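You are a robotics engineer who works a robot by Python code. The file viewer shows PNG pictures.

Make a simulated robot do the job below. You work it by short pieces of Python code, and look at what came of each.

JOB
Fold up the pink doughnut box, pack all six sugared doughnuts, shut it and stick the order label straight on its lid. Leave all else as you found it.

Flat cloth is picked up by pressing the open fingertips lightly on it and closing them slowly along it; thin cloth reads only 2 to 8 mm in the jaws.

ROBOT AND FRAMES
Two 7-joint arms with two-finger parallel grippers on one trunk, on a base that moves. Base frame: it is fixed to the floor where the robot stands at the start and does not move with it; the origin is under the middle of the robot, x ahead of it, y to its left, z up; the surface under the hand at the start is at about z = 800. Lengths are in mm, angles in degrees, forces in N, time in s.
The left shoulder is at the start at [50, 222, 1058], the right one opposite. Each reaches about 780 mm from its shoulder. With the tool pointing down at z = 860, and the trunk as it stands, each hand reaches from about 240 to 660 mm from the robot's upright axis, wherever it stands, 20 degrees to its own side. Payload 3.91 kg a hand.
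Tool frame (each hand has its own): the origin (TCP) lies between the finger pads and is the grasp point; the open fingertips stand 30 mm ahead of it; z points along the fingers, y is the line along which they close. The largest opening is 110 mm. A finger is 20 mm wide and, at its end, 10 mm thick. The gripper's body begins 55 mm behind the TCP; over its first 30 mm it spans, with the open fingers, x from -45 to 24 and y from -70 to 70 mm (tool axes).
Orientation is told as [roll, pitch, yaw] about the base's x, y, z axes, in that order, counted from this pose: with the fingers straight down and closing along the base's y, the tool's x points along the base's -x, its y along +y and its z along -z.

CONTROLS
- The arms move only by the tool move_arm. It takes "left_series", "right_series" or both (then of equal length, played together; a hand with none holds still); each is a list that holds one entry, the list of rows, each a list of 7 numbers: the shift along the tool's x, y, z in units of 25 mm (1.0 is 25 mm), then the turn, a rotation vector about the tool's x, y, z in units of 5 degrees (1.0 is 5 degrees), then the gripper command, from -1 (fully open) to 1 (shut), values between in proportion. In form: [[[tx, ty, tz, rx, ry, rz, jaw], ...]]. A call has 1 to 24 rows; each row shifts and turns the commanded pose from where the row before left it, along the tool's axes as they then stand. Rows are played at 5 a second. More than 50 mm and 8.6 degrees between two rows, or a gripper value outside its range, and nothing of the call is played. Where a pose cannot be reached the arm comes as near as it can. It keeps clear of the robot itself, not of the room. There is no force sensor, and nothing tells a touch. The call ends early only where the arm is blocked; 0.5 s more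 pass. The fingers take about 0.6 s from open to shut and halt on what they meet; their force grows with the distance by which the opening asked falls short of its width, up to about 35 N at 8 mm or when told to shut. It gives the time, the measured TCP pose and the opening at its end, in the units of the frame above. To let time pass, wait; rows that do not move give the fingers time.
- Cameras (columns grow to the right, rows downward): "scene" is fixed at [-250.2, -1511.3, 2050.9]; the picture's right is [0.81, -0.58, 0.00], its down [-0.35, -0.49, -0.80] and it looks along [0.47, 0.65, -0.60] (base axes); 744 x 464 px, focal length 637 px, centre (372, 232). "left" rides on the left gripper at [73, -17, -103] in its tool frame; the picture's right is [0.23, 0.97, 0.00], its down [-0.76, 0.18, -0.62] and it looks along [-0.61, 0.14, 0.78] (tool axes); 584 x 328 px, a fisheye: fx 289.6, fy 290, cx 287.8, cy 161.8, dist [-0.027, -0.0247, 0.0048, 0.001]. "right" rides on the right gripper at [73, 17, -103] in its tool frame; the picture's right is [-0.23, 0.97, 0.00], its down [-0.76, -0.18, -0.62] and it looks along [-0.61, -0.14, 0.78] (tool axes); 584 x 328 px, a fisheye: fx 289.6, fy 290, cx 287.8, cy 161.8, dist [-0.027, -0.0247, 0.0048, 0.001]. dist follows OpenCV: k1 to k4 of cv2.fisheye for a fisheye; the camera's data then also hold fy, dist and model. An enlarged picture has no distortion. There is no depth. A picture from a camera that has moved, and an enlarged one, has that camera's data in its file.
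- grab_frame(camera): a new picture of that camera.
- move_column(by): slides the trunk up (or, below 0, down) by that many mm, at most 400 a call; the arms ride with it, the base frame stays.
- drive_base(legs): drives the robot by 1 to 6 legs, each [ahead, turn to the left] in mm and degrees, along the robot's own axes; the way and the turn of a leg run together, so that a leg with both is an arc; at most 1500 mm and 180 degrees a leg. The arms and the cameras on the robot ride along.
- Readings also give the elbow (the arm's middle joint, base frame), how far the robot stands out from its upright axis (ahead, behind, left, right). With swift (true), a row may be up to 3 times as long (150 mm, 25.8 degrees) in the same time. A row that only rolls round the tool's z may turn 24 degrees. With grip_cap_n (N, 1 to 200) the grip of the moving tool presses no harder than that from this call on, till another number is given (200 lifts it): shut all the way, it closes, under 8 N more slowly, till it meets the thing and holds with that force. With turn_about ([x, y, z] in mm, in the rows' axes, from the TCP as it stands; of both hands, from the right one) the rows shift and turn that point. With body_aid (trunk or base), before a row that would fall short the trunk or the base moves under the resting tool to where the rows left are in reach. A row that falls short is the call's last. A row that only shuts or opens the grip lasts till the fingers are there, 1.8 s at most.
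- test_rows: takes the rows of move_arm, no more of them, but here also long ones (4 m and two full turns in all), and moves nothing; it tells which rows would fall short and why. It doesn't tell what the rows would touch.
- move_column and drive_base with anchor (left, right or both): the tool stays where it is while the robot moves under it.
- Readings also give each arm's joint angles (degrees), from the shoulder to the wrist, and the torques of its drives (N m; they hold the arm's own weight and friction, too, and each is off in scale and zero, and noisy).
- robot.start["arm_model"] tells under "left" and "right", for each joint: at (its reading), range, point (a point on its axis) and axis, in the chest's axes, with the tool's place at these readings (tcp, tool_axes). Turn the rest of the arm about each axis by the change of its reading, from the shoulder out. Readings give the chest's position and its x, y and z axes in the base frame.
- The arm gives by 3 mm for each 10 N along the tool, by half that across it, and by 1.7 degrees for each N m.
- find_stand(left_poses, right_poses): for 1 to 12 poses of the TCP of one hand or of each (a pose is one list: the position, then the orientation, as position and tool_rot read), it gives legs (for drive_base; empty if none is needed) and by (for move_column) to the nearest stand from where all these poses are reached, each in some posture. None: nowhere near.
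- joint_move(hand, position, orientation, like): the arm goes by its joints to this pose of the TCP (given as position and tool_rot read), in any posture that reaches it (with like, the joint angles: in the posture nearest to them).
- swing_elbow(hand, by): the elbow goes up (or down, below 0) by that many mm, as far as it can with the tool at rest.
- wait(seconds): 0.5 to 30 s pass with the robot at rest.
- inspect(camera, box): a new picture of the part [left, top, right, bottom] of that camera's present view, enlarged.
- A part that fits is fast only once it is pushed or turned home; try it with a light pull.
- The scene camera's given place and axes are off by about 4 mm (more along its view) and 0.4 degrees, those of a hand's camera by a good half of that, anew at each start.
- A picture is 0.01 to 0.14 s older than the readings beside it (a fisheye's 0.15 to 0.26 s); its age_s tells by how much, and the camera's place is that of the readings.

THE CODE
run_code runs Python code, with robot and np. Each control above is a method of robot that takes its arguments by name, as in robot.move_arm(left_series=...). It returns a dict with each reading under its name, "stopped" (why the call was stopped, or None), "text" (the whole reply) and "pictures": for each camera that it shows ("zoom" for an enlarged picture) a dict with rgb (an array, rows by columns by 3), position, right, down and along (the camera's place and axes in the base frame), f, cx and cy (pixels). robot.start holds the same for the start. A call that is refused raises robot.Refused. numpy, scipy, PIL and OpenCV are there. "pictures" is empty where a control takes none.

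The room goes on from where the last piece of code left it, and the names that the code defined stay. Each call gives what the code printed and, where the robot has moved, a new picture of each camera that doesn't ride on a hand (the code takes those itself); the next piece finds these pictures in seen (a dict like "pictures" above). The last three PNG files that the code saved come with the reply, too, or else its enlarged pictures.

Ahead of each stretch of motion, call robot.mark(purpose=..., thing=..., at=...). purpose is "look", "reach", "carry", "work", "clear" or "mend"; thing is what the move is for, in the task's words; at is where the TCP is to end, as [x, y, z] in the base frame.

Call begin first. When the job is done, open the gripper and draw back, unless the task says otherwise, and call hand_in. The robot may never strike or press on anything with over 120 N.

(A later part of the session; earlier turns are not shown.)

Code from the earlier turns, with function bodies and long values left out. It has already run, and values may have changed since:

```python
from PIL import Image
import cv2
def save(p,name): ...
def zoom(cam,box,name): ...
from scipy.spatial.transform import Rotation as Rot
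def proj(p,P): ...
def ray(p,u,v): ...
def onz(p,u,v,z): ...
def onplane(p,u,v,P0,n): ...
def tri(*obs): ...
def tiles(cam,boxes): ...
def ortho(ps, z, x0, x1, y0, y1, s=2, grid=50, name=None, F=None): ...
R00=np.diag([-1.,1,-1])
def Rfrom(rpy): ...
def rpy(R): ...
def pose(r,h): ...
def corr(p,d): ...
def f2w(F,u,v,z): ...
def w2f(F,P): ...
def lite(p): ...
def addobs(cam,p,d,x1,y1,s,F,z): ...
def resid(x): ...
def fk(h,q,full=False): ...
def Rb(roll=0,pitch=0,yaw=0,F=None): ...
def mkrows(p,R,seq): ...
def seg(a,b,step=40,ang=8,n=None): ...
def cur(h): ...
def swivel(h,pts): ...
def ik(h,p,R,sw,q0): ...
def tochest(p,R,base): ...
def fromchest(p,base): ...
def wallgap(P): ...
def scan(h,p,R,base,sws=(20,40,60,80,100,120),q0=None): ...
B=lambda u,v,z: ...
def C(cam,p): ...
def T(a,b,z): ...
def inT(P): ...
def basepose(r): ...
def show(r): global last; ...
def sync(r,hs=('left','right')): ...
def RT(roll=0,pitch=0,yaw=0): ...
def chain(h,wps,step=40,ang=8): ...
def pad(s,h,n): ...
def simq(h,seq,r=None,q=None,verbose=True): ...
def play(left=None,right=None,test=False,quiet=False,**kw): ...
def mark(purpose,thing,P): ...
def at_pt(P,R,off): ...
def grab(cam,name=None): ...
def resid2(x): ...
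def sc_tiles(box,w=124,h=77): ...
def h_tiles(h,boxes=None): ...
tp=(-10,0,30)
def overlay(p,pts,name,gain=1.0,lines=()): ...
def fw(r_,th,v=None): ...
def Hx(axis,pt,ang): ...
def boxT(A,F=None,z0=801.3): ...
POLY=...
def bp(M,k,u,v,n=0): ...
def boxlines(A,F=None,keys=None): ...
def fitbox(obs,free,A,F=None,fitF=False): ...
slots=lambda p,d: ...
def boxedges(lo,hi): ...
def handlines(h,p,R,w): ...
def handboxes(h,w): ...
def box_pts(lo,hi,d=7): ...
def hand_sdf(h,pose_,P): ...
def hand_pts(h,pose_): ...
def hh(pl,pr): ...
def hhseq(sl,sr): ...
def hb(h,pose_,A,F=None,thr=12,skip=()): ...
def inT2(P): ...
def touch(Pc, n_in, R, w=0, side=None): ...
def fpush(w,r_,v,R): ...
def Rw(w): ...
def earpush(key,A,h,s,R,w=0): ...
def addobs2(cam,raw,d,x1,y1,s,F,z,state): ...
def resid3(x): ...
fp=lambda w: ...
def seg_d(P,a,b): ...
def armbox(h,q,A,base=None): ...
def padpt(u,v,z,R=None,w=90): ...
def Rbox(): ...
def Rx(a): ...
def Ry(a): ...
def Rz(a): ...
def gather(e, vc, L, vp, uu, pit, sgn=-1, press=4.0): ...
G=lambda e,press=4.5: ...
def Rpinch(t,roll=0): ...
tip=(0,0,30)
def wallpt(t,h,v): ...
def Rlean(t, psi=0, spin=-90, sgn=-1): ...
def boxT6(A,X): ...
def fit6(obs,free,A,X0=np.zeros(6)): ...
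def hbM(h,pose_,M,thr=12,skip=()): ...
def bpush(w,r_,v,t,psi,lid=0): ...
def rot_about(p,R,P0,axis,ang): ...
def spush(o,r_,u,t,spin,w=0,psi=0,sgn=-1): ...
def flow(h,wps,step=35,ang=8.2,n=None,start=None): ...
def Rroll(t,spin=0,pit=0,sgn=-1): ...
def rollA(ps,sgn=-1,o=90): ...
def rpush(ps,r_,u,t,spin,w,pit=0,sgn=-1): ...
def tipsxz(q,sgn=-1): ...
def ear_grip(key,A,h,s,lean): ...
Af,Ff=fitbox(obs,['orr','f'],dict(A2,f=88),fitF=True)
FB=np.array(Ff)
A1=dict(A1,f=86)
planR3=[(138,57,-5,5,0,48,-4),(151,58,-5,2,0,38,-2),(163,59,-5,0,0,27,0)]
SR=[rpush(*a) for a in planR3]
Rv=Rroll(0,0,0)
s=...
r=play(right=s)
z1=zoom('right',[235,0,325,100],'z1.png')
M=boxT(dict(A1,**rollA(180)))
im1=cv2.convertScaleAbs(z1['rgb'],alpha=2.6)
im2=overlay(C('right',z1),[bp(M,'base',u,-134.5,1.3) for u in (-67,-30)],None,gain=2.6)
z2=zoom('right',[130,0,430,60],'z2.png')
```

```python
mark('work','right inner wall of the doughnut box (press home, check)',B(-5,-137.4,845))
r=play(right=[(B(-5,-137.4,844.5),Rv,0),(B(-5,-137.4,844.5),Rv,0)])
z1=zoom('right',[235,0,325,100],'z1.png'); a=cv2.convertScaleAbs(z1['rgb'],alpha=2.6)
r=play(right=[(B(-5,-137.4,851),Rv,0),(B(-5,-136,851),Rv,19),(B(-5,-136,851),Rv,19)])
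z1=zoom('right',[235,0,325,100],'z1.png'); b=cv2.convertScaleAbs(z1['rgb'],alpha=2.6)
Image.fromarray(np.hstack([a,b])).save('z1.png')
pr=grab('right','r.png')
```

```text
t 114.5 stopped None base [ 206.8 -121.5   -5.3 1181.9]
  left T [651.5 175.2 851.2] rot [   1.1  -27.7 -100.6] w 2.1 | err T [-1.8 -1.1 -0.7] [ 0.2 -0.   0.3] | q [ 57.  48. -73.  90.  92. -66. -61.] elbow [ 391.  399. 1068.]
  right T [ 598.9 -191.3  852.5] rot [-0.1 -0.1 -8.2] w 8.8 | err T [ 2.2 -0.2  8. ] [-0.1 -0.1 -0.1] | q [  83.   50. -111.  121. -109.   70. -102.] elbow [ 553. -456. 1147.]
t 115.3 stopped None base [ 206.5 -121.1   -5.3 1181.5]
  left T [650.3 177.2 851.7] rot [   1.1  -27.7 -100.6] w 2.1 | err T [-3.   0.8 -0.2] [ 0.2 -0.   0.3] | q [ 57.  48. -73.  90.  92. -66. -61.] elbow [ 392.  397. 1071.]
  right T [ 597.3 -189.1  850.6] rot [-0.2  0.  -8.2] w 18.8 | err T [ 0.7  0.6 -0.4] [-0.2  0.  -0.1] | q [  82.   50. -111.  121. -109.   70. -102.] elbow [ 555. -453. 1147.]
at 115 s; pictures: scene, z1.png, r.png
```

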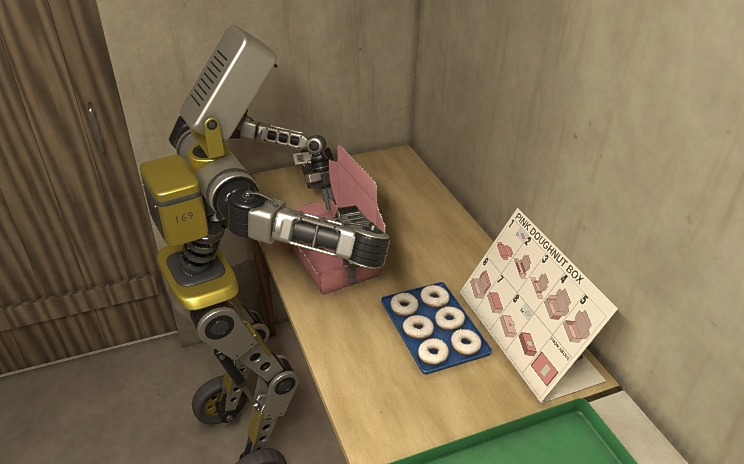

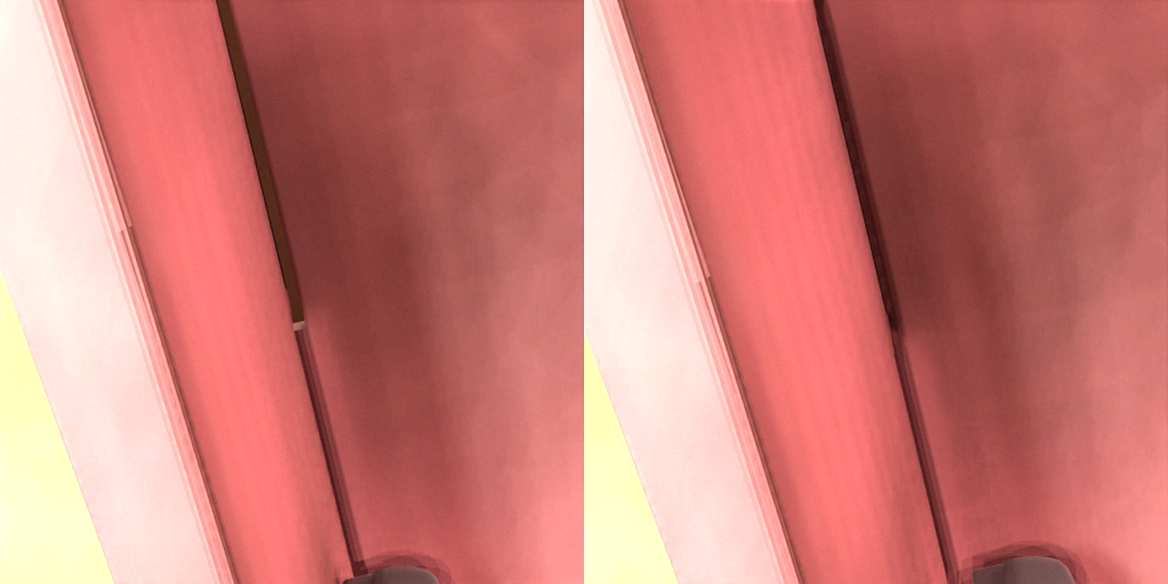

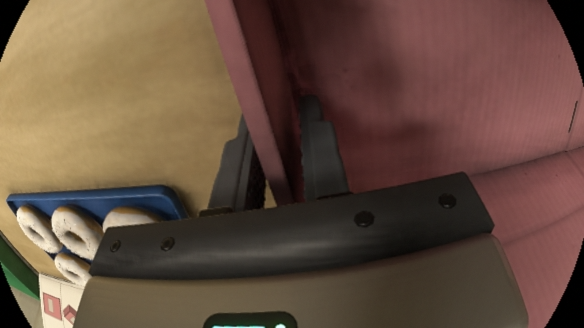

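```python
A1=dict(A1,f=89,b=90,ebr=90,**rollA(180))
zl=zoom('left',[110,0,400,230],'zl.png'); L_=C('left',zl)
im2=overlay(L_,[bp(boxT(A1),'base',u,134.5) for u in (-67,-30,30,67)],'zl.png',gain=1.5,lines=boxlines(A1))
print(np.round(Rbox().T@Rpinch(20,0)[:,2],2),np.round(Rbox().T@Rpinch(0,28)[:,2],2),np.round(Rbox().T@cur('left')[1],2))
planB=[(2,30,62,0,28),(22,30,61,7,28),(45,30,60,15,27),(70,30,59,20,25),(95,30,58,22,22),(120,30,58,23,19),(143,30,58,24,16),(164,30,58,25,14)]
for e,h,s_,t,ro in planB:
    A=dict(A1,ebl=e); R=Rpinch(t,ro); q=(earpush('ebl',A,h,s_,R),R,0) if not isinstance(earpush('ebl',A,h,s_,R),tuple) else earpush('ebl',A,h,s_,R)
    print(e,np.round(w2f(FB,q[0])),hb('left',q,A,thr=15))
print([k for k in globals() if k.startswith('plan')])
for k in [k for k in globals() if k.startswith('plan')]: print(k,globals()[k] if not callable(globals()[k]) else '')
```

```text
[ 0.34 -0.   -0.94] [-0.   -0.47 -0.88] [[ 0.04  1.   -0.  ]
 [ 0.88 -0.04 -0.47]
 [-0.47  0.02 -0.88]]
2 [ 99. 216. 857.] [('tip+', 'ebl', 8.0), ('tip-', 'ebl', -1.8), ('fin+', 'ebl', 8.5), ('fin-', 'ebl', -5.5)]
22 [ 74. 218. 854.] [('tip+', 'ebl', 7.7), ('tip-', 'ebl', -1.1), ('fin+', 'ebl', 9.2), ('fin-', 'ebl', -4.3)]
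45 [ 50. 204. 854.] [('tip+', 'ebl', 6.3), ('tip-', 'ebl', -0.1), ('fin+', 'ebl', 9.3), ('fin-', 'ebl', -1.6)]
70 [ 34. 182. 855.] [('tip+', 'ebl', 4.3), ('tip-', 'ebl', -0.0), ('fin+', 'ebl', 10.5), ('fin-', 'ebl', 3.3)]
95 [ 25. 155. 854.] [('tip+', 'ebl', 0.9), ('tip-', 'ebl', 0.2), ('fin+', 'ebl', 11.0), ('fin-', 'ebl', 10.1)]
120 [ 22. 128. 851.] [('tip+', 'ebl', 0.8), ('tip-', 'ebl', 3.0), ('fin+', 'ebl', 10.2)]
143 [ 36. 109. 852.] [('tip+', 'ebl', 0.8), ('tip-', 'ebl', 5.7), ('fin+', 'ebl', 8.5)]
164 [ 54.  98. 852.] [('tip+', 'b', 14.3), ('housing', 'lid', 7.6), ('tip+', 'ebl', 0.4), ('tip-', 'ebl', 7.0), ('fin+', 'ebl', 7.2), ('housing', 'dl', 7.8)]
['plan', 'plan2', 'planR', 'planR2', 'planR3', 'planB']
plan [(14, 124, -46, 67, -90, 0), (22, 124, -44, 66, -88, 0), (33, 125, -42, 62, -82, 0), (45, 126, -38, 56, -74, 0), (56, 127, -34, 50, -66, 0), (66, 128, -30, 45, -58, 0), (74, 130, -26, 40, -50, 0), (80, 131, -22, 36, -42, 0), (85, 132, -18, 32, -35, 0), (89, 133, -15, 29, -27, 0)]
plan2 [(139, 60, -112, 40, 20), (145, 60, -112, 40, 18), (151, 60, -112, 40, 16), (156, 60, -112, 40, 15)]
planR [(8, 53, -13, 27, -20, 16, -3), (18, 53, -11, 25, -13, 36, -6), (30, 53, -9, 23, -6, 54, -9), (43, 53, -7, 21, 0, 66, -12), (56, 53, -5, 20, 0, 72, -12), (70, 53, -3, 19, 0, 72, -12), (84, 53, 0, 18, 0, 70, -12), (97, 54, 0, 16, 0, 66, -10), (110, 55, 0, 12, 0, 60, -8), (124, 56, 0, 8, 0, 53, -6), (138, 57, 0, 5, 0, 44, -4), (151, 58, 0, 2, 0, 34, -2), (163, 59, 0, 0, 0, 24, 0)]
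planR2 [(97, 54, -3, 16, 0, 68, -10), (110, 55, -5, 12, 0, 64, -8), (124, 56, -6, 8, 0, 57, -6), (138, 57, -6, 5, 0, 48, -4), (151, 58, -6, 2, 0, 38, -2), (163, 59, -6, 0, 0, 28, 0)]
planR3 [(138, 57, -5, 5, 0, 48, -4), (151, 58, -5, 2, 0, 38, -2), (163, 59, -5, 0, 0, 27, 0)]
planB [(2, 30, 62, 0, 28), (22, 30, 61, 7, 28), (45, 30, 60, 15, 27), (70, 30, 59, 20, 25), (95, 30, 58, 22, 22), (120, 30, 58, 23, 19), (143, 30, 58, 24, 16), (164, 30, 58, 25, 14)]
at 115 s; pictures: zl.png
```

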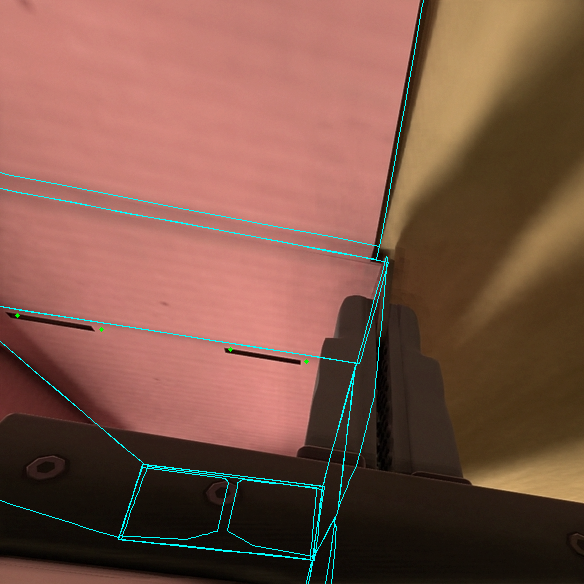

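```python
def ep(key,e,h,s_,t,ro,A=None):
    R=Rpinch(t,ro); return (earpush(key,dict(A or A1,**{key:e}),h,s_,R),R,0)
planB=[(-8,30,62,0,28),(20,30,61,7,28),(45,30,60,15,27),(70,30,59,20,25),(95,30,58,23,22),(120,30,58,25,19),(143,30,58,27,16),(157,30,58,28,15),(167,30,58,29,14)]
QB=[ep('ebl',*a) for a in planB]
p0,R0,w0=cur('left')
up=-R0[:,2]
sl=[(p0,R0,16)]+[(p0+up*24,R0,16),(p0+up*48,R0,14),(QB[0][0]+up*42,QB[0][1],0),(QB[0][0]+up*18,QB[0][1],0),QB[0]]
sl+=chain('left',[]) 
sl+=flow('left',QB[1:],step=24,start=sl[-1])+[QB[-1]]
es=[0]*6+[None]*(len(sl)-6)
for i,q in enumerate(sl[:6]): print(i,np.round(w2f(FB,q[0])),hb('left',q,A1,thr=10))
print(hb('left',QB[-1],dict(A1,ebl=167),thr=20),hh(QB[-1],cur('right')))
planF=[(-10,30,62,4,15),(20,30,61,3,15),(45,30,60,0,15),(70,30,59,-3,15),(95,30,58,-6,15),(120,30,58,-9,15),(143,30,58,-11,15),(157,30,58,-12,15),(167,30,58,-12,15)]
A2=dict(A1,ebl=86)
QF=[ep('efl',*a,A=A2) for a in planF]
for a,q in zip(planF,QF): print(a[0],np.round(w2f(FB,q[0])),hb('left',q,dict(A2,efl=a[0]),thr=15))
sl_b=flow('left',[(B(15,95,880),Rpinch(24,14),0),(B(-25,125,922),Rpinch(17,15),0),(QF[0][0]+[0,0,60],QF[0][1],0)],step=40,start=sl[-1])
for q in sl_b: print(np.round(w2f(FB,q[0])),hb('left',q,A2,thr=15))
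sl_c=flow('left',[QF[0]],step=30,start=sl_b[-1]); sl_c+=flow('left',QF[1:],step=24,start=sl_c[-1])+[QF[-1]]
play(left=sl+sl_b+sl_c,test=True)
```

```text
0 [ 93. 221. 852.] [('tip+', 'ebl', 8.0), ('tip-', 'ebl', 4.4), ('fin+', 'ebl', 8.1), ('fin-', 'ebl', 4.7)]
1 [ 94. 232. 873.] [('tip+', 'ebl', 8.1), ('tip-', 'ebl', 4.5)]
2 [ 94. 244. 894.] []
3 [110. 227. 898.] []
4 [110. 216. 877.] [('tip-', 'ebl', 7.1)]
5 [110. 207. 861.] [('tip-', 'ebl', 7.0), ('fin-', 'ebl', 1.0), ('block', 'dl', 6.9)]
[('tip-', 'base', 15.8), ('tip+', 'b', 11.5), ('housing', 'lid', 11.4), ('tip+', 'ebl', 0.4), ('tip-', 'ebl', 7.0), ('fin+', 'ebl', 8.9), ('housing', 'dl', 11.8), ('tip-', 'table', 18.2)] (144.7, 'L block', 'R housing')
-10 [-115.  199.  862.] [('tip+', 'efl', -1.7), ('tip-', 'efl', 7.9), ('fin+', 'efl', -6.2), ('fin-', 'efl', 8.0)]
20 [-82. 213. 858.] [('tip+', 'efl', -0.6), ('tip-', 'efl', 7.8), ('fin+', 'efl', -3.2), ('fin-', 'efl', 11.0)]
45 [-59. 199. 858.] [('tip+', 'efl', -0.2), ('tip-', 'efl', 5.7), ('fin+', 'efl', -0.6), ('fin-', 'efl', 10.2)]
70 [-43. 177. 859.] [('tip+', 'efl', -0.1), ('tip-', 'efl', 3.2), ('fin+', 'efl', 3.4), ('fin-', 'efl', 8.6)]
95 [-29. 152. 858.] [('tip+', 'efl', 0.8), ('tip-', 'efl', -0.0), ('fin+', 'efl', 7.9), ('fin-', 'efl', 6.7)]
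120 [-29. 127. 857.] [('tip+', 'efl', 4.1), ('tip-', 'efl', -0.0), ('fin+', 'efl', 12.2), ('fin-', 'efl', 5.1)]
143 [-43. 109. 856.] [('tip+', 'efl', 6.7), ('tip-', 'efl', -0.3), ('fin-', 'efl', 3.2)]
157 [-54. 102. 856.] [('tip+', 'efl', 7.5), ('tip-', 'efl', -0.6), ('fin-', 'efl', 2.1)]
167 [-64.  98. 856.] [('tip-', 'f', 11.2), ('fin-', 'f', 12.1), ('tip+', 'efl', 7.9), ('tip-', 'efl', -0.8), ('fin-', 'efl', 1.0)]
[ 24.  95. 873.] []
[ -2. 107. 897.] []
[-25. 125. 922.] []
[-55. 150. 922.] []
[-85. 174. 922.] []
[-115.  199.  922.] []
 sim left qmin [ 41.  33. -80.  87.  28. -85. -62.] qmax [ 62.  65. -70. 147.  96. -51.  -6.] elbow b [340. 439.] end elbow [ 417.  346. 1023.] sw 68 err 0.1
33 rows; left hand would fall short: row 22 (row 22: joint 4 at its end (1 is at the shoulder); short by 41.0 mm and 4.0 degrees; another posture of the arm reaches the last pose; with body_aid the robot looks for a place from which the rows are in reach)
  whole: left hand would fall short: row 16, 17 (row 16: joint 4 at its end (1 is at the shoulder); short by 44.0 mm and 4.0 degrees; another posture of the arm reaches the last pose; with body_aid the robot looks for a place from which the rows are in reach)
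at 115 s; pictures: scene
```

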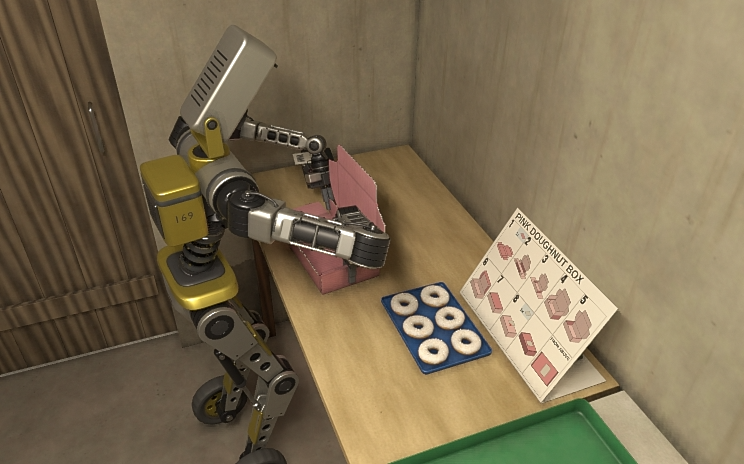

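```python
planF=[(-14,30,62,0,30),(18,30,61,0,27),(45,30,60,0,23),(70,30,59,-3,20),(95,30,58,-6,17),(120,30,58,-9,15),(143,30,58,-11,15),(157,30,58,-12,15),(167,30,58,-12,15)]
QF=[ep('efl',*a,A=A2) for a in planF]
def tq(u,v,z,R,w=0): return (at_pt(B(u,v,z),R,tip),R,w)
sl_b=flow('left',[tq(15,85,836,Rpinch(24,16)),tq(-35,135,855,Rpinch(15,22)),tq(-72,218,876,Rpinch(6,30)),tq(-112,224,874,Rpinch(0,32))],step=40,start=sl[-1])
for q in sl_b: print(np.round(w2f(FB,q[0])),hb('left',q,A2,thr=15))
sl_c=flow('left',[QF[0]],step=30,start=sl_b[-1]); 
for q in sl_c: print('c',np.round(w2f(FB,q[0])),hb('left',q,A2,thr=15))
sl_c+=flow('left',QF[1:],step=24,start=sl_c[-1])+[QF[-1]]
play(left=sl+sl_b+sl_c,test=True)
print(len(sl),len(sl_b),len(sl_c))
```

```text
[ 19.  94. 859.] []
[-10. 107. 868.] []
[-33. 134. 878.] []
[-50. 165. 886.] []
[-63. 199. 894.] []
[-76. 233. 902.] [('tip-', 'efl', 14.8)]
[-112.  240.  899.] []
c [-114.  223.  880.] [('tip+', 'efl', 10.3)]
c [-117.  205.  861.] [('tip+', 'efl', 12.7), ('fin+', 'efl', 6.6)]
 sim left qmin [ 41.  33. -80.  87.  28. -81. -62.] qmax [ 62.  84. -71. 137.  96. -50.  -5.] elbow b [340. 459.] end elbow [ 423.  350. 1035.] sw 71 err 0.2
35 rows; every row is in reach
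  whole: every row is in reach
16 7 12
at 115 s; pictures: scene
```

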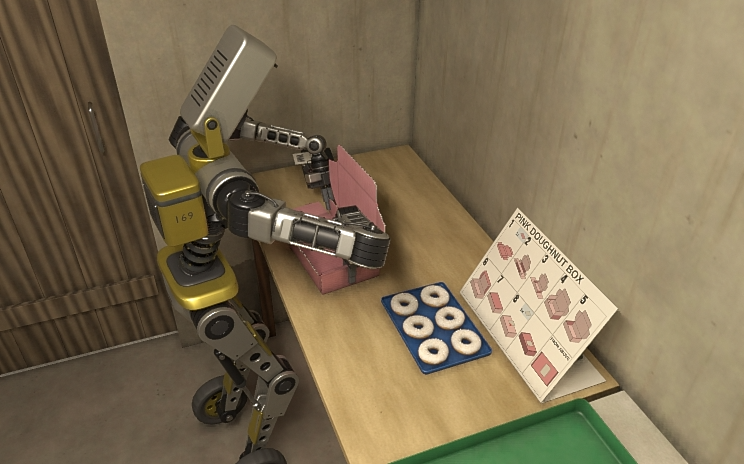

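```python
planB[0]=(-15,30,64,0,30); QB=[ep('ebl',*a) for a in planB]
sl=[(p0,R0,16)]+[(p0+up*24,R0,16),(p0+up*48,R0,14),(QB[0][0]+up*42,QB[0][1],0),(QB[0][0]+up*18,QB[0][1],0),QB[0]]
for i,q in enumerate(sl[:6]): print(i,np.round(w2f(FB,q[0])),hb('left',q,dict(A1,b=85),thr=10))
sl+=flow('left',QB[1:],step=24,start=sl[-1])+[QB[-1]]
sr=[(B(-5,-137.8,850),Rv,0)]
mark('work','left back ear of the doughnut box',QB[-1][0])
r=play(left=sl,right=sr)
pl=grab('left','l.png'); pr=grab('right','r.png')
```

```text
0 [ 93. 221. 852.] [('tip+', 'ebl', 3.5), ('tip-', 'ebl', 6.4), ('fin+', 'ebl', 2.9), ('fin-', 'ebl', 8.8)]
1 [ 94. 232. 873.] [('tip+', 'ebl', 2.9), ('tip-', 'ebl', 8.1)]
2 [ 94. 244. 894.] []
3 [118. 226. 899.] []
4 [118. 215. 878.] [('tip-', 'ebl', 9.0)]
5 [118. 207. 862.] [('tip-', 'ebl', 9.0), ('fin-', 'ebl', 2.9), ('block', 'dl', 8.3)]
t 119.0 stopped None base [ 206.4 -121.3   -5.3 1179. ]
  left T [626.5  49.1 850.8] rot [ 29.2 -13.9 -97.9] w 0.3 | err T [-3.6  1.4 -0. ] [ 0.1 -0.2  0.2] | q [ 49.  34. -80. 117.  28. -73.  -6.] elbow [ 416.  342. 1013.]
  right T [ 598.9 -192.4  851.8] rot [-0.1  0.  -8.2] w 8.7 | err T [ 2.1 -1.   1.8] [-0.1  0.  -0.1] | q [  84.   50. -112.  121. -108.   69. -102.] elbow [ 554. -458. 1145.]
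at 119 s; pictures: scene, l.png, r.png
```

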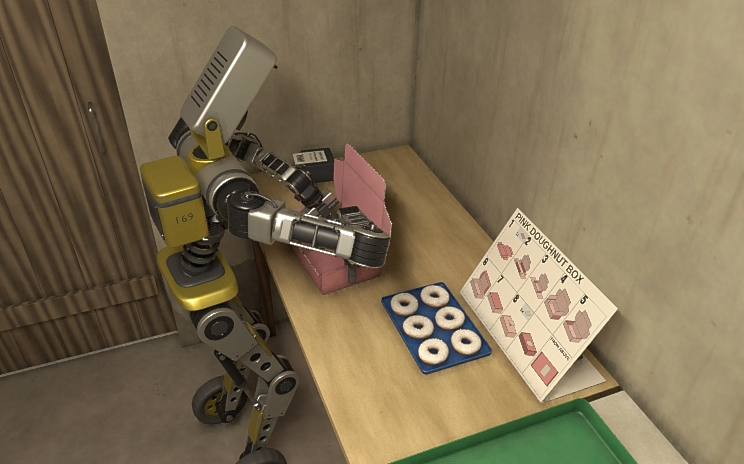

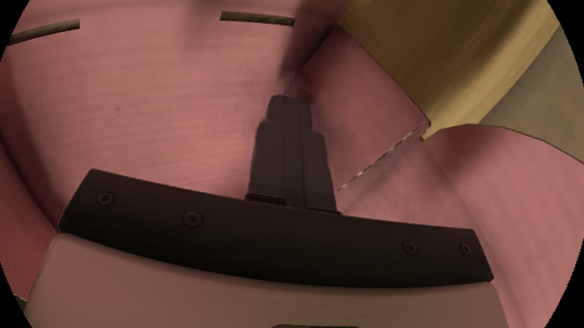

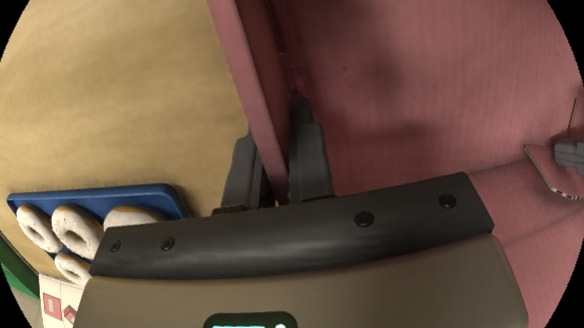

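```python
A2=dict(A1,ebl=162,b=85)
zl=zoom('left',[250,0,480,210],'zl.png'); L_=C('left',zl)
im1=cv2.convertScaleAbs(zl['rgb'],alpha=1.6); im2=overlay(L_,[],None,gain=1.6,lines=boxlines(A2,keys=['base','b','ebl','lid','dl']))
Image.fromarray(np.hstack([im1,im2])).save('zl.png')
zr=zoom('right',[480,90,584,240],'zr.png'); R_=C('right',zr)
im1=cv2.convertScaleAbs(zr['rgb'],alpha=1.6); im2=overlay(R_,[],None,gain=1.6,lines=boxlines(A2,keys=['base','b','ebl','lid','dl']))
Image.fromarray(np.hstack([im1,im2])).save('zr.png')
zs=zoom('scene',[290,135,410,300],'zs.png'); S_=C('scene',zs)
overlay(S_,[],'zs.png',gain=1.3,lines=boxlines(A2))
```

```text
at 119 s; pictures: zl.png, zr.png, zs.png
```

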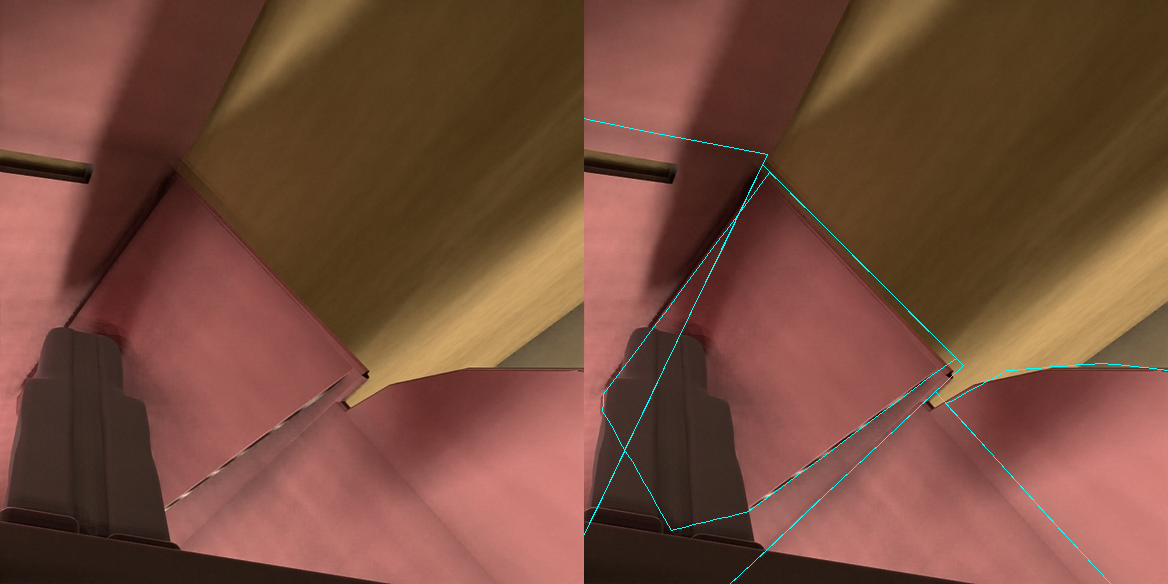

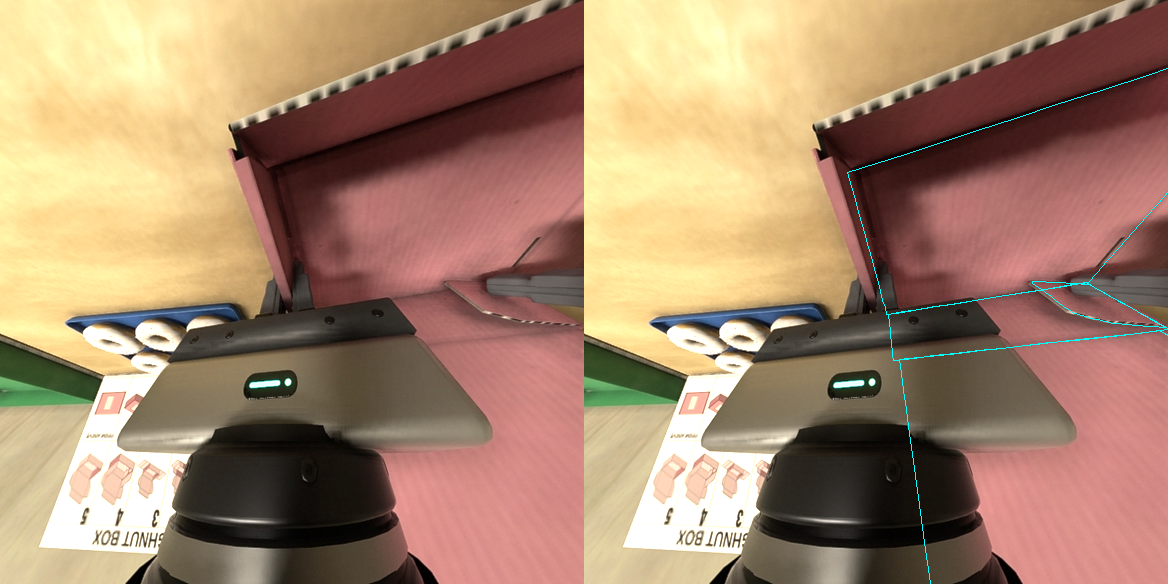

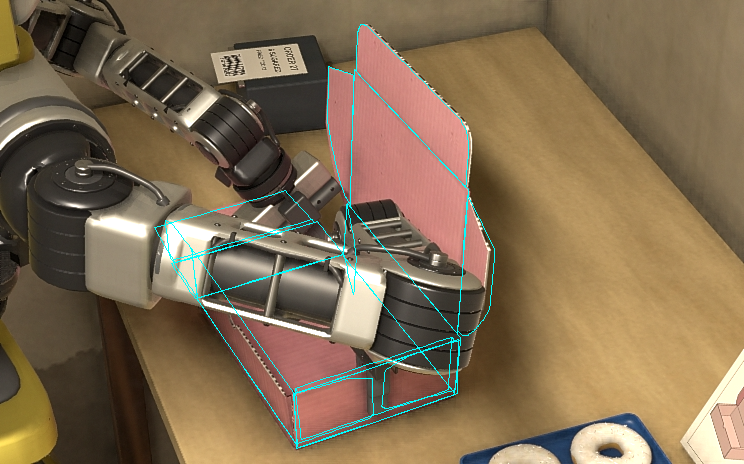

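```python
A1=dict(A1,b=86,f=86,ebl=86); A2=A1
planF=[(-18,30,62,0,30),(18,30,61,0,27),(45,30,60,0,23),(70,30,59,-3,20),(95,30,58,-6,17),(120,30,58,-9,15),(143,30,58,-11,15),(157,30,58,-12,15),(166,30,58,-13,15)]
QF=[ep('efl',*a,A=A2) for a in planF]
q172=ep('ebl',170,30,58,30,14,A=A1); print(hb('left',q172,dict(A1,ebl=170),thr=15))
sl_b=[q172]+flow('left',[tq(15,85,836,Rpinch(24,16)),tq(-35,135,855,Rpinch(15,22)),tq(-72,218,876,Rpinch(6,30)),tq(-118,224,874,Rpinch(0,32))],step=40,start=q172)
sl_c=flow('left',[QF[0]],step=30,start=sl_b[-1]); 
for q in sl_b[3:]+sl_c: print(np.round(w2f(FB,q[0])),hb('left',q,A2,thr=12))
sl_c+=flow('left',QF[1:],step=24,start=sl_c[-1])+[QF[-1]]
play(left=sl_b+sl_c,test=True)
mark('work','left front ear of the doughnut box',QF[-1][0])
r=play(left=sl_b+sl_c)
A2=dict(A1,efl=165)
zl=zoom('left',[100,0,480,250],'zl.png'); L_=C('left',zl)
im1=cv2.convertScaleAbs(zl['rgb'],alpha=1.6); im2=overlay(L_,[],None,gain=1.6,lines=boxlines(A2,keys=['base','b','ebl','f','efl']))
Image.fromarray(np.hstack([im1,im2])).save('zl.png')
zr=zoom('right',[430,0,584,200],'zr.png'); R_=C('right',zr)
im1=cv2.convertScaleAbs(zr['rgb'],alpha=1.6); im2=overlay(R_,[],None,gain=1.6,lines=boxlines(A2,keys=['base','b','ebl','f','efl']))
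Image.fromarray(np.hstack([im1,im2])).save('zr.png')
```

```text
[('tip+', 'b', 8.6), ('tip+', 'ebl', -0.4), ('tip-', 'ebl', 7.0), ('fin+', 'ebl', 11.1)]
[-33. 134. 878.] []
[-51. 167. 887.] []
[-64. 202. 895.] []
[-80. 234. 902.] []
[-118.  240.  899.] []
[-120.  222.  880.] []
[-122.  204.  860.] [('fin+', 'efl', 8.6)]
 sim left qmin [ 41.  33. -80. 114.  27. -81. -48.] qmax [ 56.  85. -73. 138.  89. -49.  -5.] elbow b [339. 459.] end elbow [ 425.  350. 1035.] sw 71 err 0.1
20 rows; every row is in reach
t 123.2 stopped None base [ 206.6 -122.2   -5.3 1180.4]
  left T [510.6  37.1 857.6] rot [-12.9 -14.5 -97.7] w 0.3 | err T [-0.8  1.2  1.1] [ 0.5 -0.2  0.4] | q [ 55.  35. -80. 116.  76. -82. -17.] elbow [ 426.  350. 1037.]
  right T [ 598.7 -192.4  851.8] rot [ 0.  -0.1 -8. ] w 8.7 | err T [ 1.9 -0.9  1.8] [-0.  -0.1  0.1] | q [  84.   50. -113.  121. -108.   69. -102.] elbow [ 553. -458. 1150.]
at 123 s; pictures: scene, zl.png, zr.png
```

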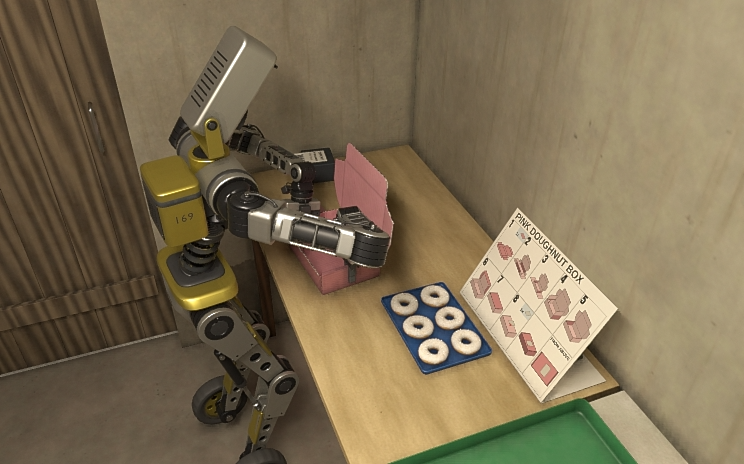

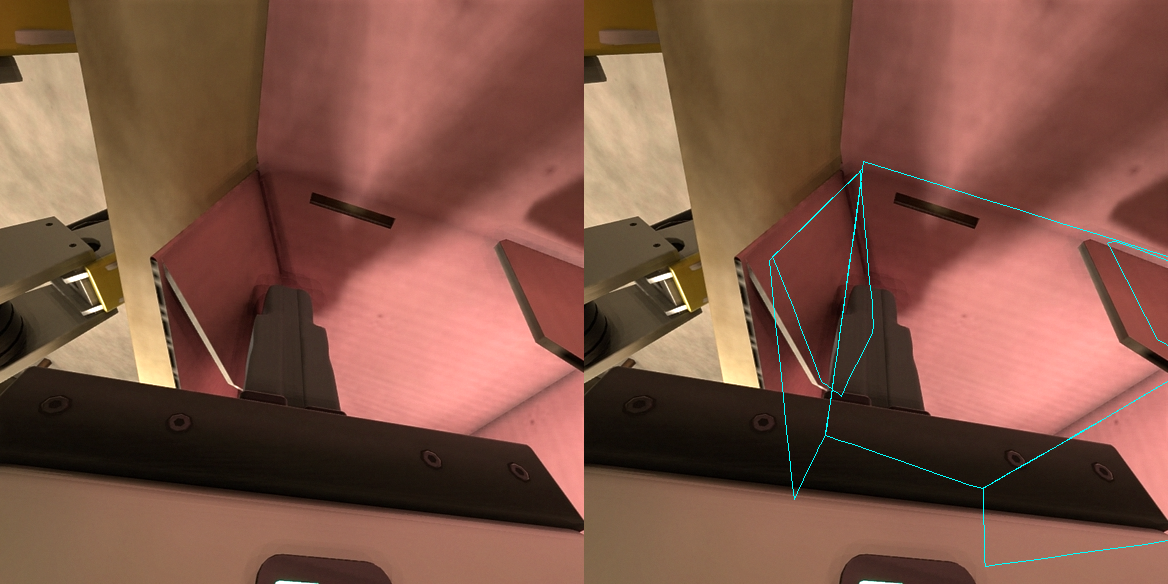

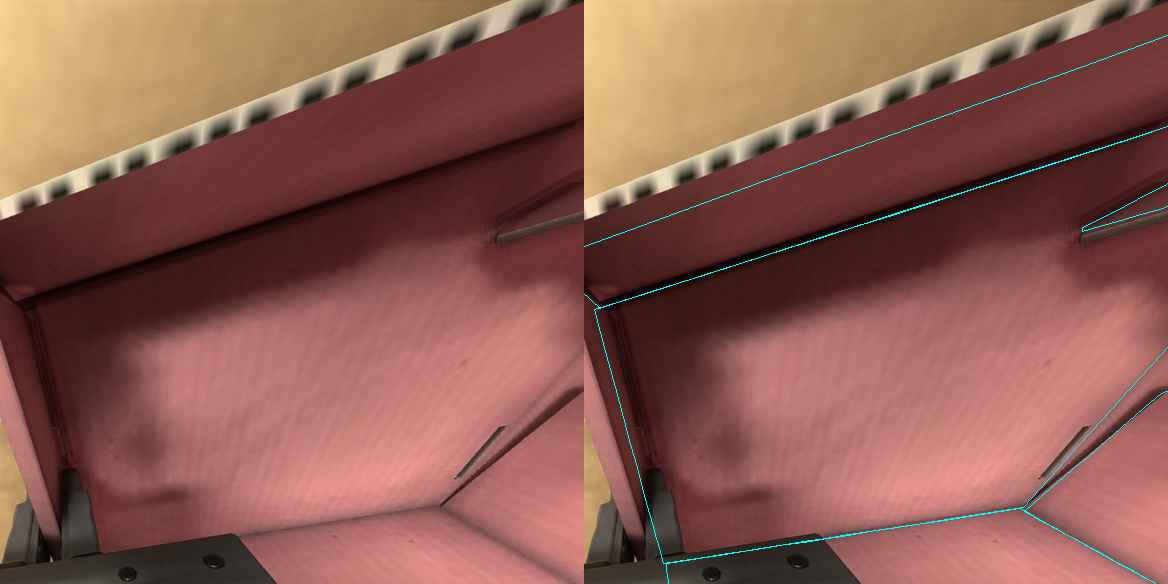

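```python
print(L_['f'],R_['f'])
obs=[(L_,'base',(-91.6,139),(258,166)),(L_,'f',(-164,138),(154,259)),(L_,'base',(-67,134.5),(311,199)),(L_,'base',(-30,134.5),(393,222)),(L_,'ebl',(95,223),(499,243)),(L_,'ebl',(147,225),(540,342)),
     (R_,'base',(91.6,138),(441,505)),(R_,'base',(67,134.5),(457,478)),(R_,'base',(30,134.5),(503,427)),(R_,'efl',(-95,223),(497,238))]
Af,Ff=fitbox(obs,['f','b','ebl','efl'],A2,fitF=True)
Af,Ff=fitbox(obs[:6],['f','b','ebl'],A2,fitF=True)
Af,Ff=fitbox(obs[6:],['efl'],A2,fitF=True)
print(inT(np.r_[FB[:2],0]),FB[2]+14.7)
zl2=zoom('left',[100,0,480,250],'zl.png'); L2=C('left',zl2); print(L2['position']-L_['position'])
overlay(L2,[],'zl.png',gain=1.6,lines=boxlines(A2,keys=['base','b','ebl','f','efl']))
zs=zoom('scene',[290,135,410,300],'zs.png'); S_=C('scene',zs)
overlay(S_,[],'zs.png',gain=1.3,lines=boxlines(A2))
```

```text
309.2 244.2
{'f': 80.3, 'b': 86.6, 'ebl': 88.4, 'efl': 160.5} F(T) [583.7 -55.7] 7.56 res mm [ 4.6  2.  -1.7 -1.6  4.6 -0.8  5.4 -0.   2.   1.  -0.8 -0.3 -2.9 -2.8  0.6 -3.1 -0.3 -5.8 -1.7 -0.2]
{'f': 85.2, 'b': 84.6, 'ebl': 85.4} F(T) [576.7 -59.1] 6.17 res mm [ 0.1  1.   0.1 -0.4 -0.  -1.2 -0.1  0.5 -0.  -0.3 -0.1  0.2]
{'efl': 162.0} F(T) [584.1 -52.2] 6.61 res mm [-2.7  1.1  1.6  1.   1.8 -0.9 -0.8 -0.2]
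[585.91 -54.     0.  ] 6.6162196240418485
[0. 0. 0.]
at 123 s; pictures: zl.png, zs.png
```

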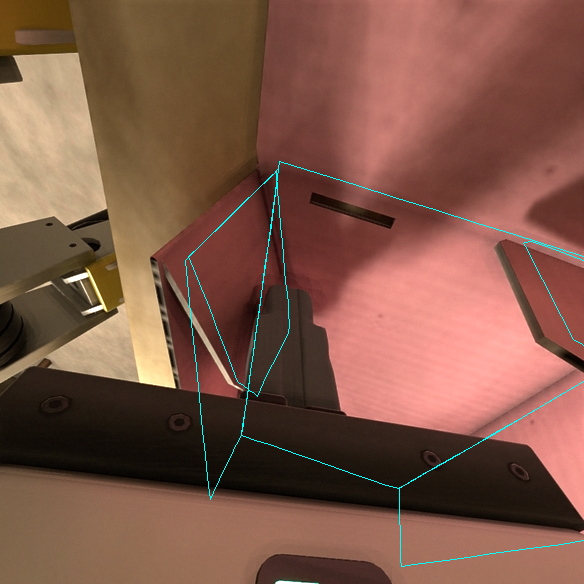

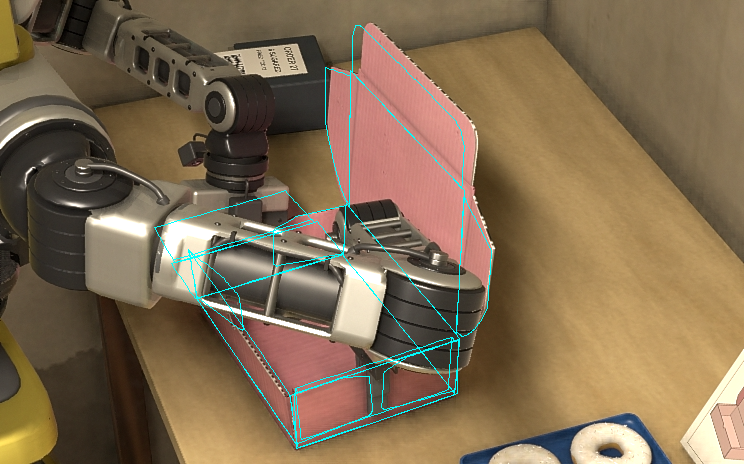

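```python
A1=dict(A1,f=85,b=85,efl=86,ebl=86)
FL=np.array([*T(581,-56.5,0)[:2],6.4-14.7]); FBr=FB.copy(); FB=FL
def tiltM(A,ang):
    P0=B(0,-142,800); R=Rot.from_rotvec(Rbox()[:,0]*np.radians(ang)).as_matrix(); H=np.eye(4); H[:3,:3]=R; H[:3,3]=P0-R@P0
    return {k:H@m for k,m in boxT(A).items()}
p0,R0,_=cur('left'); pr0,Rr0,_=cur('right')
q_more=(p0-Rbox()[:,0]*7,R0,0)
RL=lambda t,spin=0,psi=0: Rlean(t,psi,spin,1)
way=[tq(-52,92,868,Rpinch(-12,16)),tq(-38,125,893,Rbox()@Rx(-22)@Ry(8)@Rz(-68)@R00),tq(-22,235,893,RL(36,-30)),tq(-12,322,868,RL(46,-3)),tq(-10,318,830,RL(48,0))]
sa=[q_more,q_more]+flow('left',way,step=40,start=q_more)
sb=flow('left',[tq(-10,300,815,RL(48)),tq(-10,277,813,RL(48))],step=22,start=sa[-1])
n=len(sa); k0=[i for i,q in enumerate(sa) if w2f(FB,tp(q) if False else q[0]+q[1]@np.array(tip))[1]>215][0]
angs=[0]*k0+list(np.linspace(0,6.5,5)[1:]); angs+= [6.5]*(n-len(angs))
sr=[rot_about(pr0,Rr0,B(0,-142,800),Rbox()[:,0],a)+(0,) for a in angs]
for i,q in enumerate(sa+sb):
    a=angs[min(i,n-1)]; print(i,round(a,1),np.round(w2f(FB,q[0]+q[1]@np.array(tip))),hbM('left',q,tiltM(A1,a),thr=14) if i>3 else '')
planS=[(14,128,-10,48),(22,129,-10,48),(33,129,-10,48),(45,130,-10,47),(56,130,-10,45),(66,131,-10,41),(74,131,-10,37),(80,132,-10,34),(85,133,-10,31),(89,133,-10,29)]
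QS=[spush(o,r_,u,t,0,0,0,1) for o,r_,u,t in planS]
planL=[(8,53,-9,27,0,16,-3),(18,53,-8,25,0,36,-6),(30,53,-7,23,0,54,-8),(43,53,-6,21,0,66,-9),(56,53,-5,20,0,72,-9),(70,53,-4,19,0,72,-9),(84,53,-3,18,0,71,-9),(97,54,-3,16,0,68,-8),(110,55,-3,12,0,64,-7),(124,56,-3,8,0,57,-5),(138,57,-3,5,0,48,-3),(151,58,-3,2,0,38,-2),(163,59,-3,0,0,27,0)]
QL=[rpush(*a,sgn=1) for a in planL]
for a,q in zip(planS,QS): print(a,np.round(w2f(FB,q[0])),hb('left',q,dict(A1,ol=a[0]),thr=12))
for a,q in zip(planL,QL): print(a,np.round(w2f(FB,q[0])),tipsxz(q,1),hb('left',q,dict(A1,efl=90,ebl=90,**rollA(a[0],1)),thr=8,skip=('efl','ebl')),hh(q,cur('right'))[0])
allL=sa+sb; allL+=flow('left',QS+QL,step=30,start=allL[-1])
play(left=allL,right=sr,test=True)
```

```text
0 0 [-73.  92. 828.] 
1 0 [-73.  92. 828.] 
2 0 [-55.  92. 862.] 
3 0 [-48. 101. 875.] 
4 0 [-43. 113. 884.] []
5 0 [-38. 125. 893.] []
6 0 [-35. 145. 893.] []
7 0 [-33. 166. 893.] []
8 0 [-30. 187. 893.] []
9 0 [-26. 208. 893.] []
10 1.6 [-23. 230. 893.] []
11 3.2 [-20. 253. 888.] []
12 4.9 [-18. 276. 881.] []
13 6.5 [-15. 299. 874.] []
14 6.5 [-12. 322. 867.] []
15 6.5 [-10. 318. 830.] []
16 6.5 [-10. 306. 820.] []
17 6.5 [-10. 292. 814.] [('fin-', 'il', 13.9)]
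18 6.5 [-10. 277. 813.] [('tip-', 'il', 9.2), ('fin-', 'il', 2.3)]
(14, 128, -10, 48) [-10. 293. 845.] [('tip+', 'il', -3.2), ('tip-', 'il', -5.8), ('fin+', 'il', 7.3), ('fin-', 'il', 7.5)]
(22, 129, -10, 48) [-10. 288. 863.] [('tip+', 'il', 0.2), ('tip-', 'il', -6.1), ('fin+', 'il', 7.2), ('fin-', 'il', 7.0)]
(33, 129, -10, 48) [-10. 277. 885.] [('tip+', 'il', 4.4), ('tip-', 'il', -5.6), ('fin+', 'il', 8.1), ('fin-', 'il', 6.2)]
(45, 130, -10, 47) [-10. 261. 907.] [('tip+', 'il', 8.0), ('tip-', 'il', -2.0), ('fin+', 'il', 11.8), ('fin-', 'il', 7.2)]
(56, 130, -10, 45) [-10. 241. 924.] [('tip+', 'il', 8.1), ('tip-', 'il', -1.8), ('fin-', 'il', 7.7)]
(66, 131, -10, 41) [-10. 221. 938.] [('tip+', 'il', 7.9), ('tip-', 'il', -0.7), ('fin-', 'il', 9.4)]
(74, 131, -10, 37) [-10. 203. 946.] [('tip+', 'il', 7.8), ('tip-', 'il', -0.6), ('fin-', 'il', 10.0)]
(80, 132, -10, 34) [-10. 188. 951.] [('tip+', 'il', 7.5), ('tip-', 'il', -0.6), ('fin-', 'il', 11.4)]
(85, 133, -10, 31) [-10. 176. 955.] [('tip+', 'il', 7.3), ('tip-', 'il', -0.9)]
(89, 133, -10, 29) [-10. 166. 957.] [('tip+', 'il', 7.2), ('tip-', 'il', -0.8)]
(8, 53, -9, 27, 0, 16, -3) [ -9. 162. 954.] [array([ -0.4, 130. ]), array([-14.7, 122.7])] [('tip-', 'il', -0.9)] 212.9
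(18, 53, -8, 25, 0, 36, -6) [ -7. 160. 949.] [array([  9.4, 128.6]), array([-23.3, 113.3])] [('tip-', 'il', -0.8)] 202.8
(30, 53, -7, 23, 0, 54, -8) [ -5. 156. 943.] [array([ 20.7, 124.6]), array([-29. , 103.5])] [('tip-', 'il', -0.9)] 191.2
(43, 53, -6, 21, 0, 66, -9) [ -3. 150. 935.] [array([ 31.9, 117.6]), array([-29.7,  94. ])] [('tip-', 'il', -0.7)] 179.8
(56, 53, -5, 20, 0, 72, -9) [ -2. 143. 925.] [array([ 41.9, 108.3]), array([-25.8,  83.6])] [('tip-', 'il', 0.4)] 169.8
(70, 53, -4, 19, 0, 72, -9) [ -1. 133. 914.] [array([51., 96.]), array([-17.1,  72.6])] [('tip-', 'il', 0.4)] 160.8
(84, 53, -3, 18, 0, 71, -9) [ -0. 127. 902.] [array([56.7, 83.1]), array([-10.8,  61.2])] [('tip-', 'il', 0.5)] 156.1
(97, 54, -3, 16, 0, 68, -8) [ -0. 122. 891.] [array([59.2, 70.4]), array([-6.1, 51.7])] [('tip+', 'ol', 4.6), ('tip-', 'il', 0.8)] 154.8
(110, 55, -3, 12, 0, 64, -7) [ -1. 120. 882.] [array([58.3, 57.9]), array([-4.3, 44.6])] [('tip+', 'ol', 3.0), ('tip-', 'il', 0.3)] 154.3
(124, 56, -3, 8, 0, 57, -5) [ -2. 119. 872.] [array([53.7, 44.8]), array([-2.8, 36.9])] [('tip+', 'ol', 1.6), ('fin+', 'ol', 5.6), ('fin+', 'sl', 6.6), ('tip-', 'il', 0.5)] 153.3
(138, 57, -3, 5, 0, 48, -3) [ -3. 121. 862.] [array([45.7, 33.1]), array([-2.1, 29. ])] [('tip+', 'ol', 0.9), ('fin+', 'ol', 3.5), ('fin+', 'sl', 4.7), ('tip-', 'il', 1.1)] 152.4
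(151, 58, -3, 2, 0, 38, -2) [ -3. 125. 855.] [array([35.9, 24.3]), array([-2.1, 23. ])] [('tip+', 'ol', 0.9), ('fin+', 'ol', 1.9), ('fin+', 'sl', 2.6), ('tip-', 'il', 1.0)] 152.7
(163, 59, -3, 0, 0, 27, 0) [ -3. 129. 850.] [array([25. , 18.3]), array([-2. , 18.3])] [('tip+', 'ol', 0.7), ('fin+', 'ol', 0.7), ('fin+', 'sl', 0.7), ('tip-', 'il', 0.3), ('fin+', 'il', 7.2)] 155.0
 sim left qmin [ 35.  32. -86.  94.  61. -89. -17.] qmax [ 61.  79. -61. 129. 128. -55.  78.] elbow b [337. 455.] end elbow [ 450.  337. 1054.] sw 76 err 0.1
 sim right qmin [  83.   50. -113.  121. -109.   63. -107.] qmax [  84.   55. -112.  121. -107.   69. -102.] elbow b [-477. -455.] end elbow [ 535. -477. 1149.] sw 101 err 0.0
32 rows; every row is in reach
  whole: every row is in reach
at 123 s; pictures: scene
```

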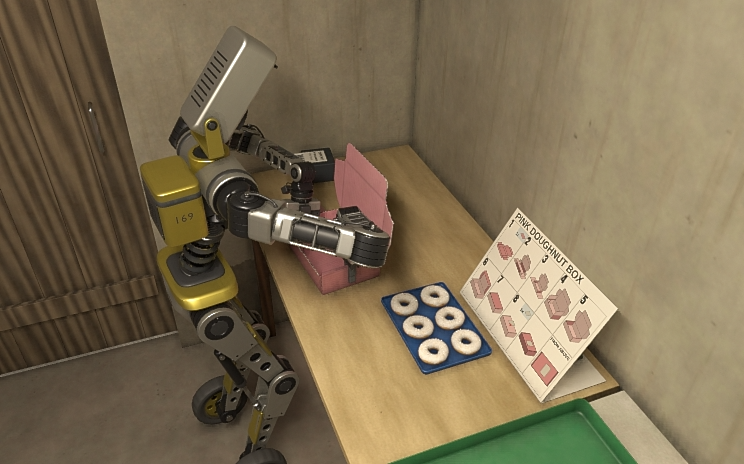

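```python
Pp=f2w(FBr,[0,-142,800]) if False else None
FB=FBr; Pp=B(0,-142,800); axu=Rbox()[:,0]; FB=FL
sr=[rot_about(pr0,Rr0,Pp,axu,a)+(0,) for a in angs]
mark('reach','left side panel of the doughnut box',sa[-1][0])
r=play(left=sa,right=sr)
pl=grab('left','l.png')
M=tiltM(A1,6.5)
lines=[[bp(M,k,u,v) for u,v in POLY[k]+POLY[k][:1]] for k in ['base','f','b','efl','ebl','ol','il']]
zl=zoom('left',[60,0,420,260],'zl.png'); L_=C('left',zl)
im1=cv2.convertScaleAbs(zl['rgb'],alpha=1.4); im2=overlay(L_,[],None,gain=1.4,lines=lines)
Image.fromarray(np.hstack([im1,im2])).save('zl.png')
zs=zoom('scene',[270,135,410,300],'zs.png'); S_=C('scene',zs)
overlay(S_,[],'zs.png',gain=1.3,lines=lines)
```

```text
t 127.1 stopped None base [ 206.6 -122.1   -5.3 1180.3]
  left T [529.1 280.8 852.1] rot [-47.8   0.2  -8.1] w 0.3 | err T [-4.1  0.3  2. ] [0.2 0.2 0.2] | q [ 35.  75. -63.  96. 128. -61.  -9.] elbow [ 256.  448. 1108.]
  right T [ 599.6 -197.6  851.8] rot [ 5.9 -0.1 -8. ] w 8.7 | err T [ 2.1 -0.5  1.6] [-0.6 -0.   0.1] | q [  83.   55. -112.  122. -107.   63. -107.] elbow [ 536. -477. 1150.]
at 127 s; pictures: scene, l.png, zl.png, zs.png
```

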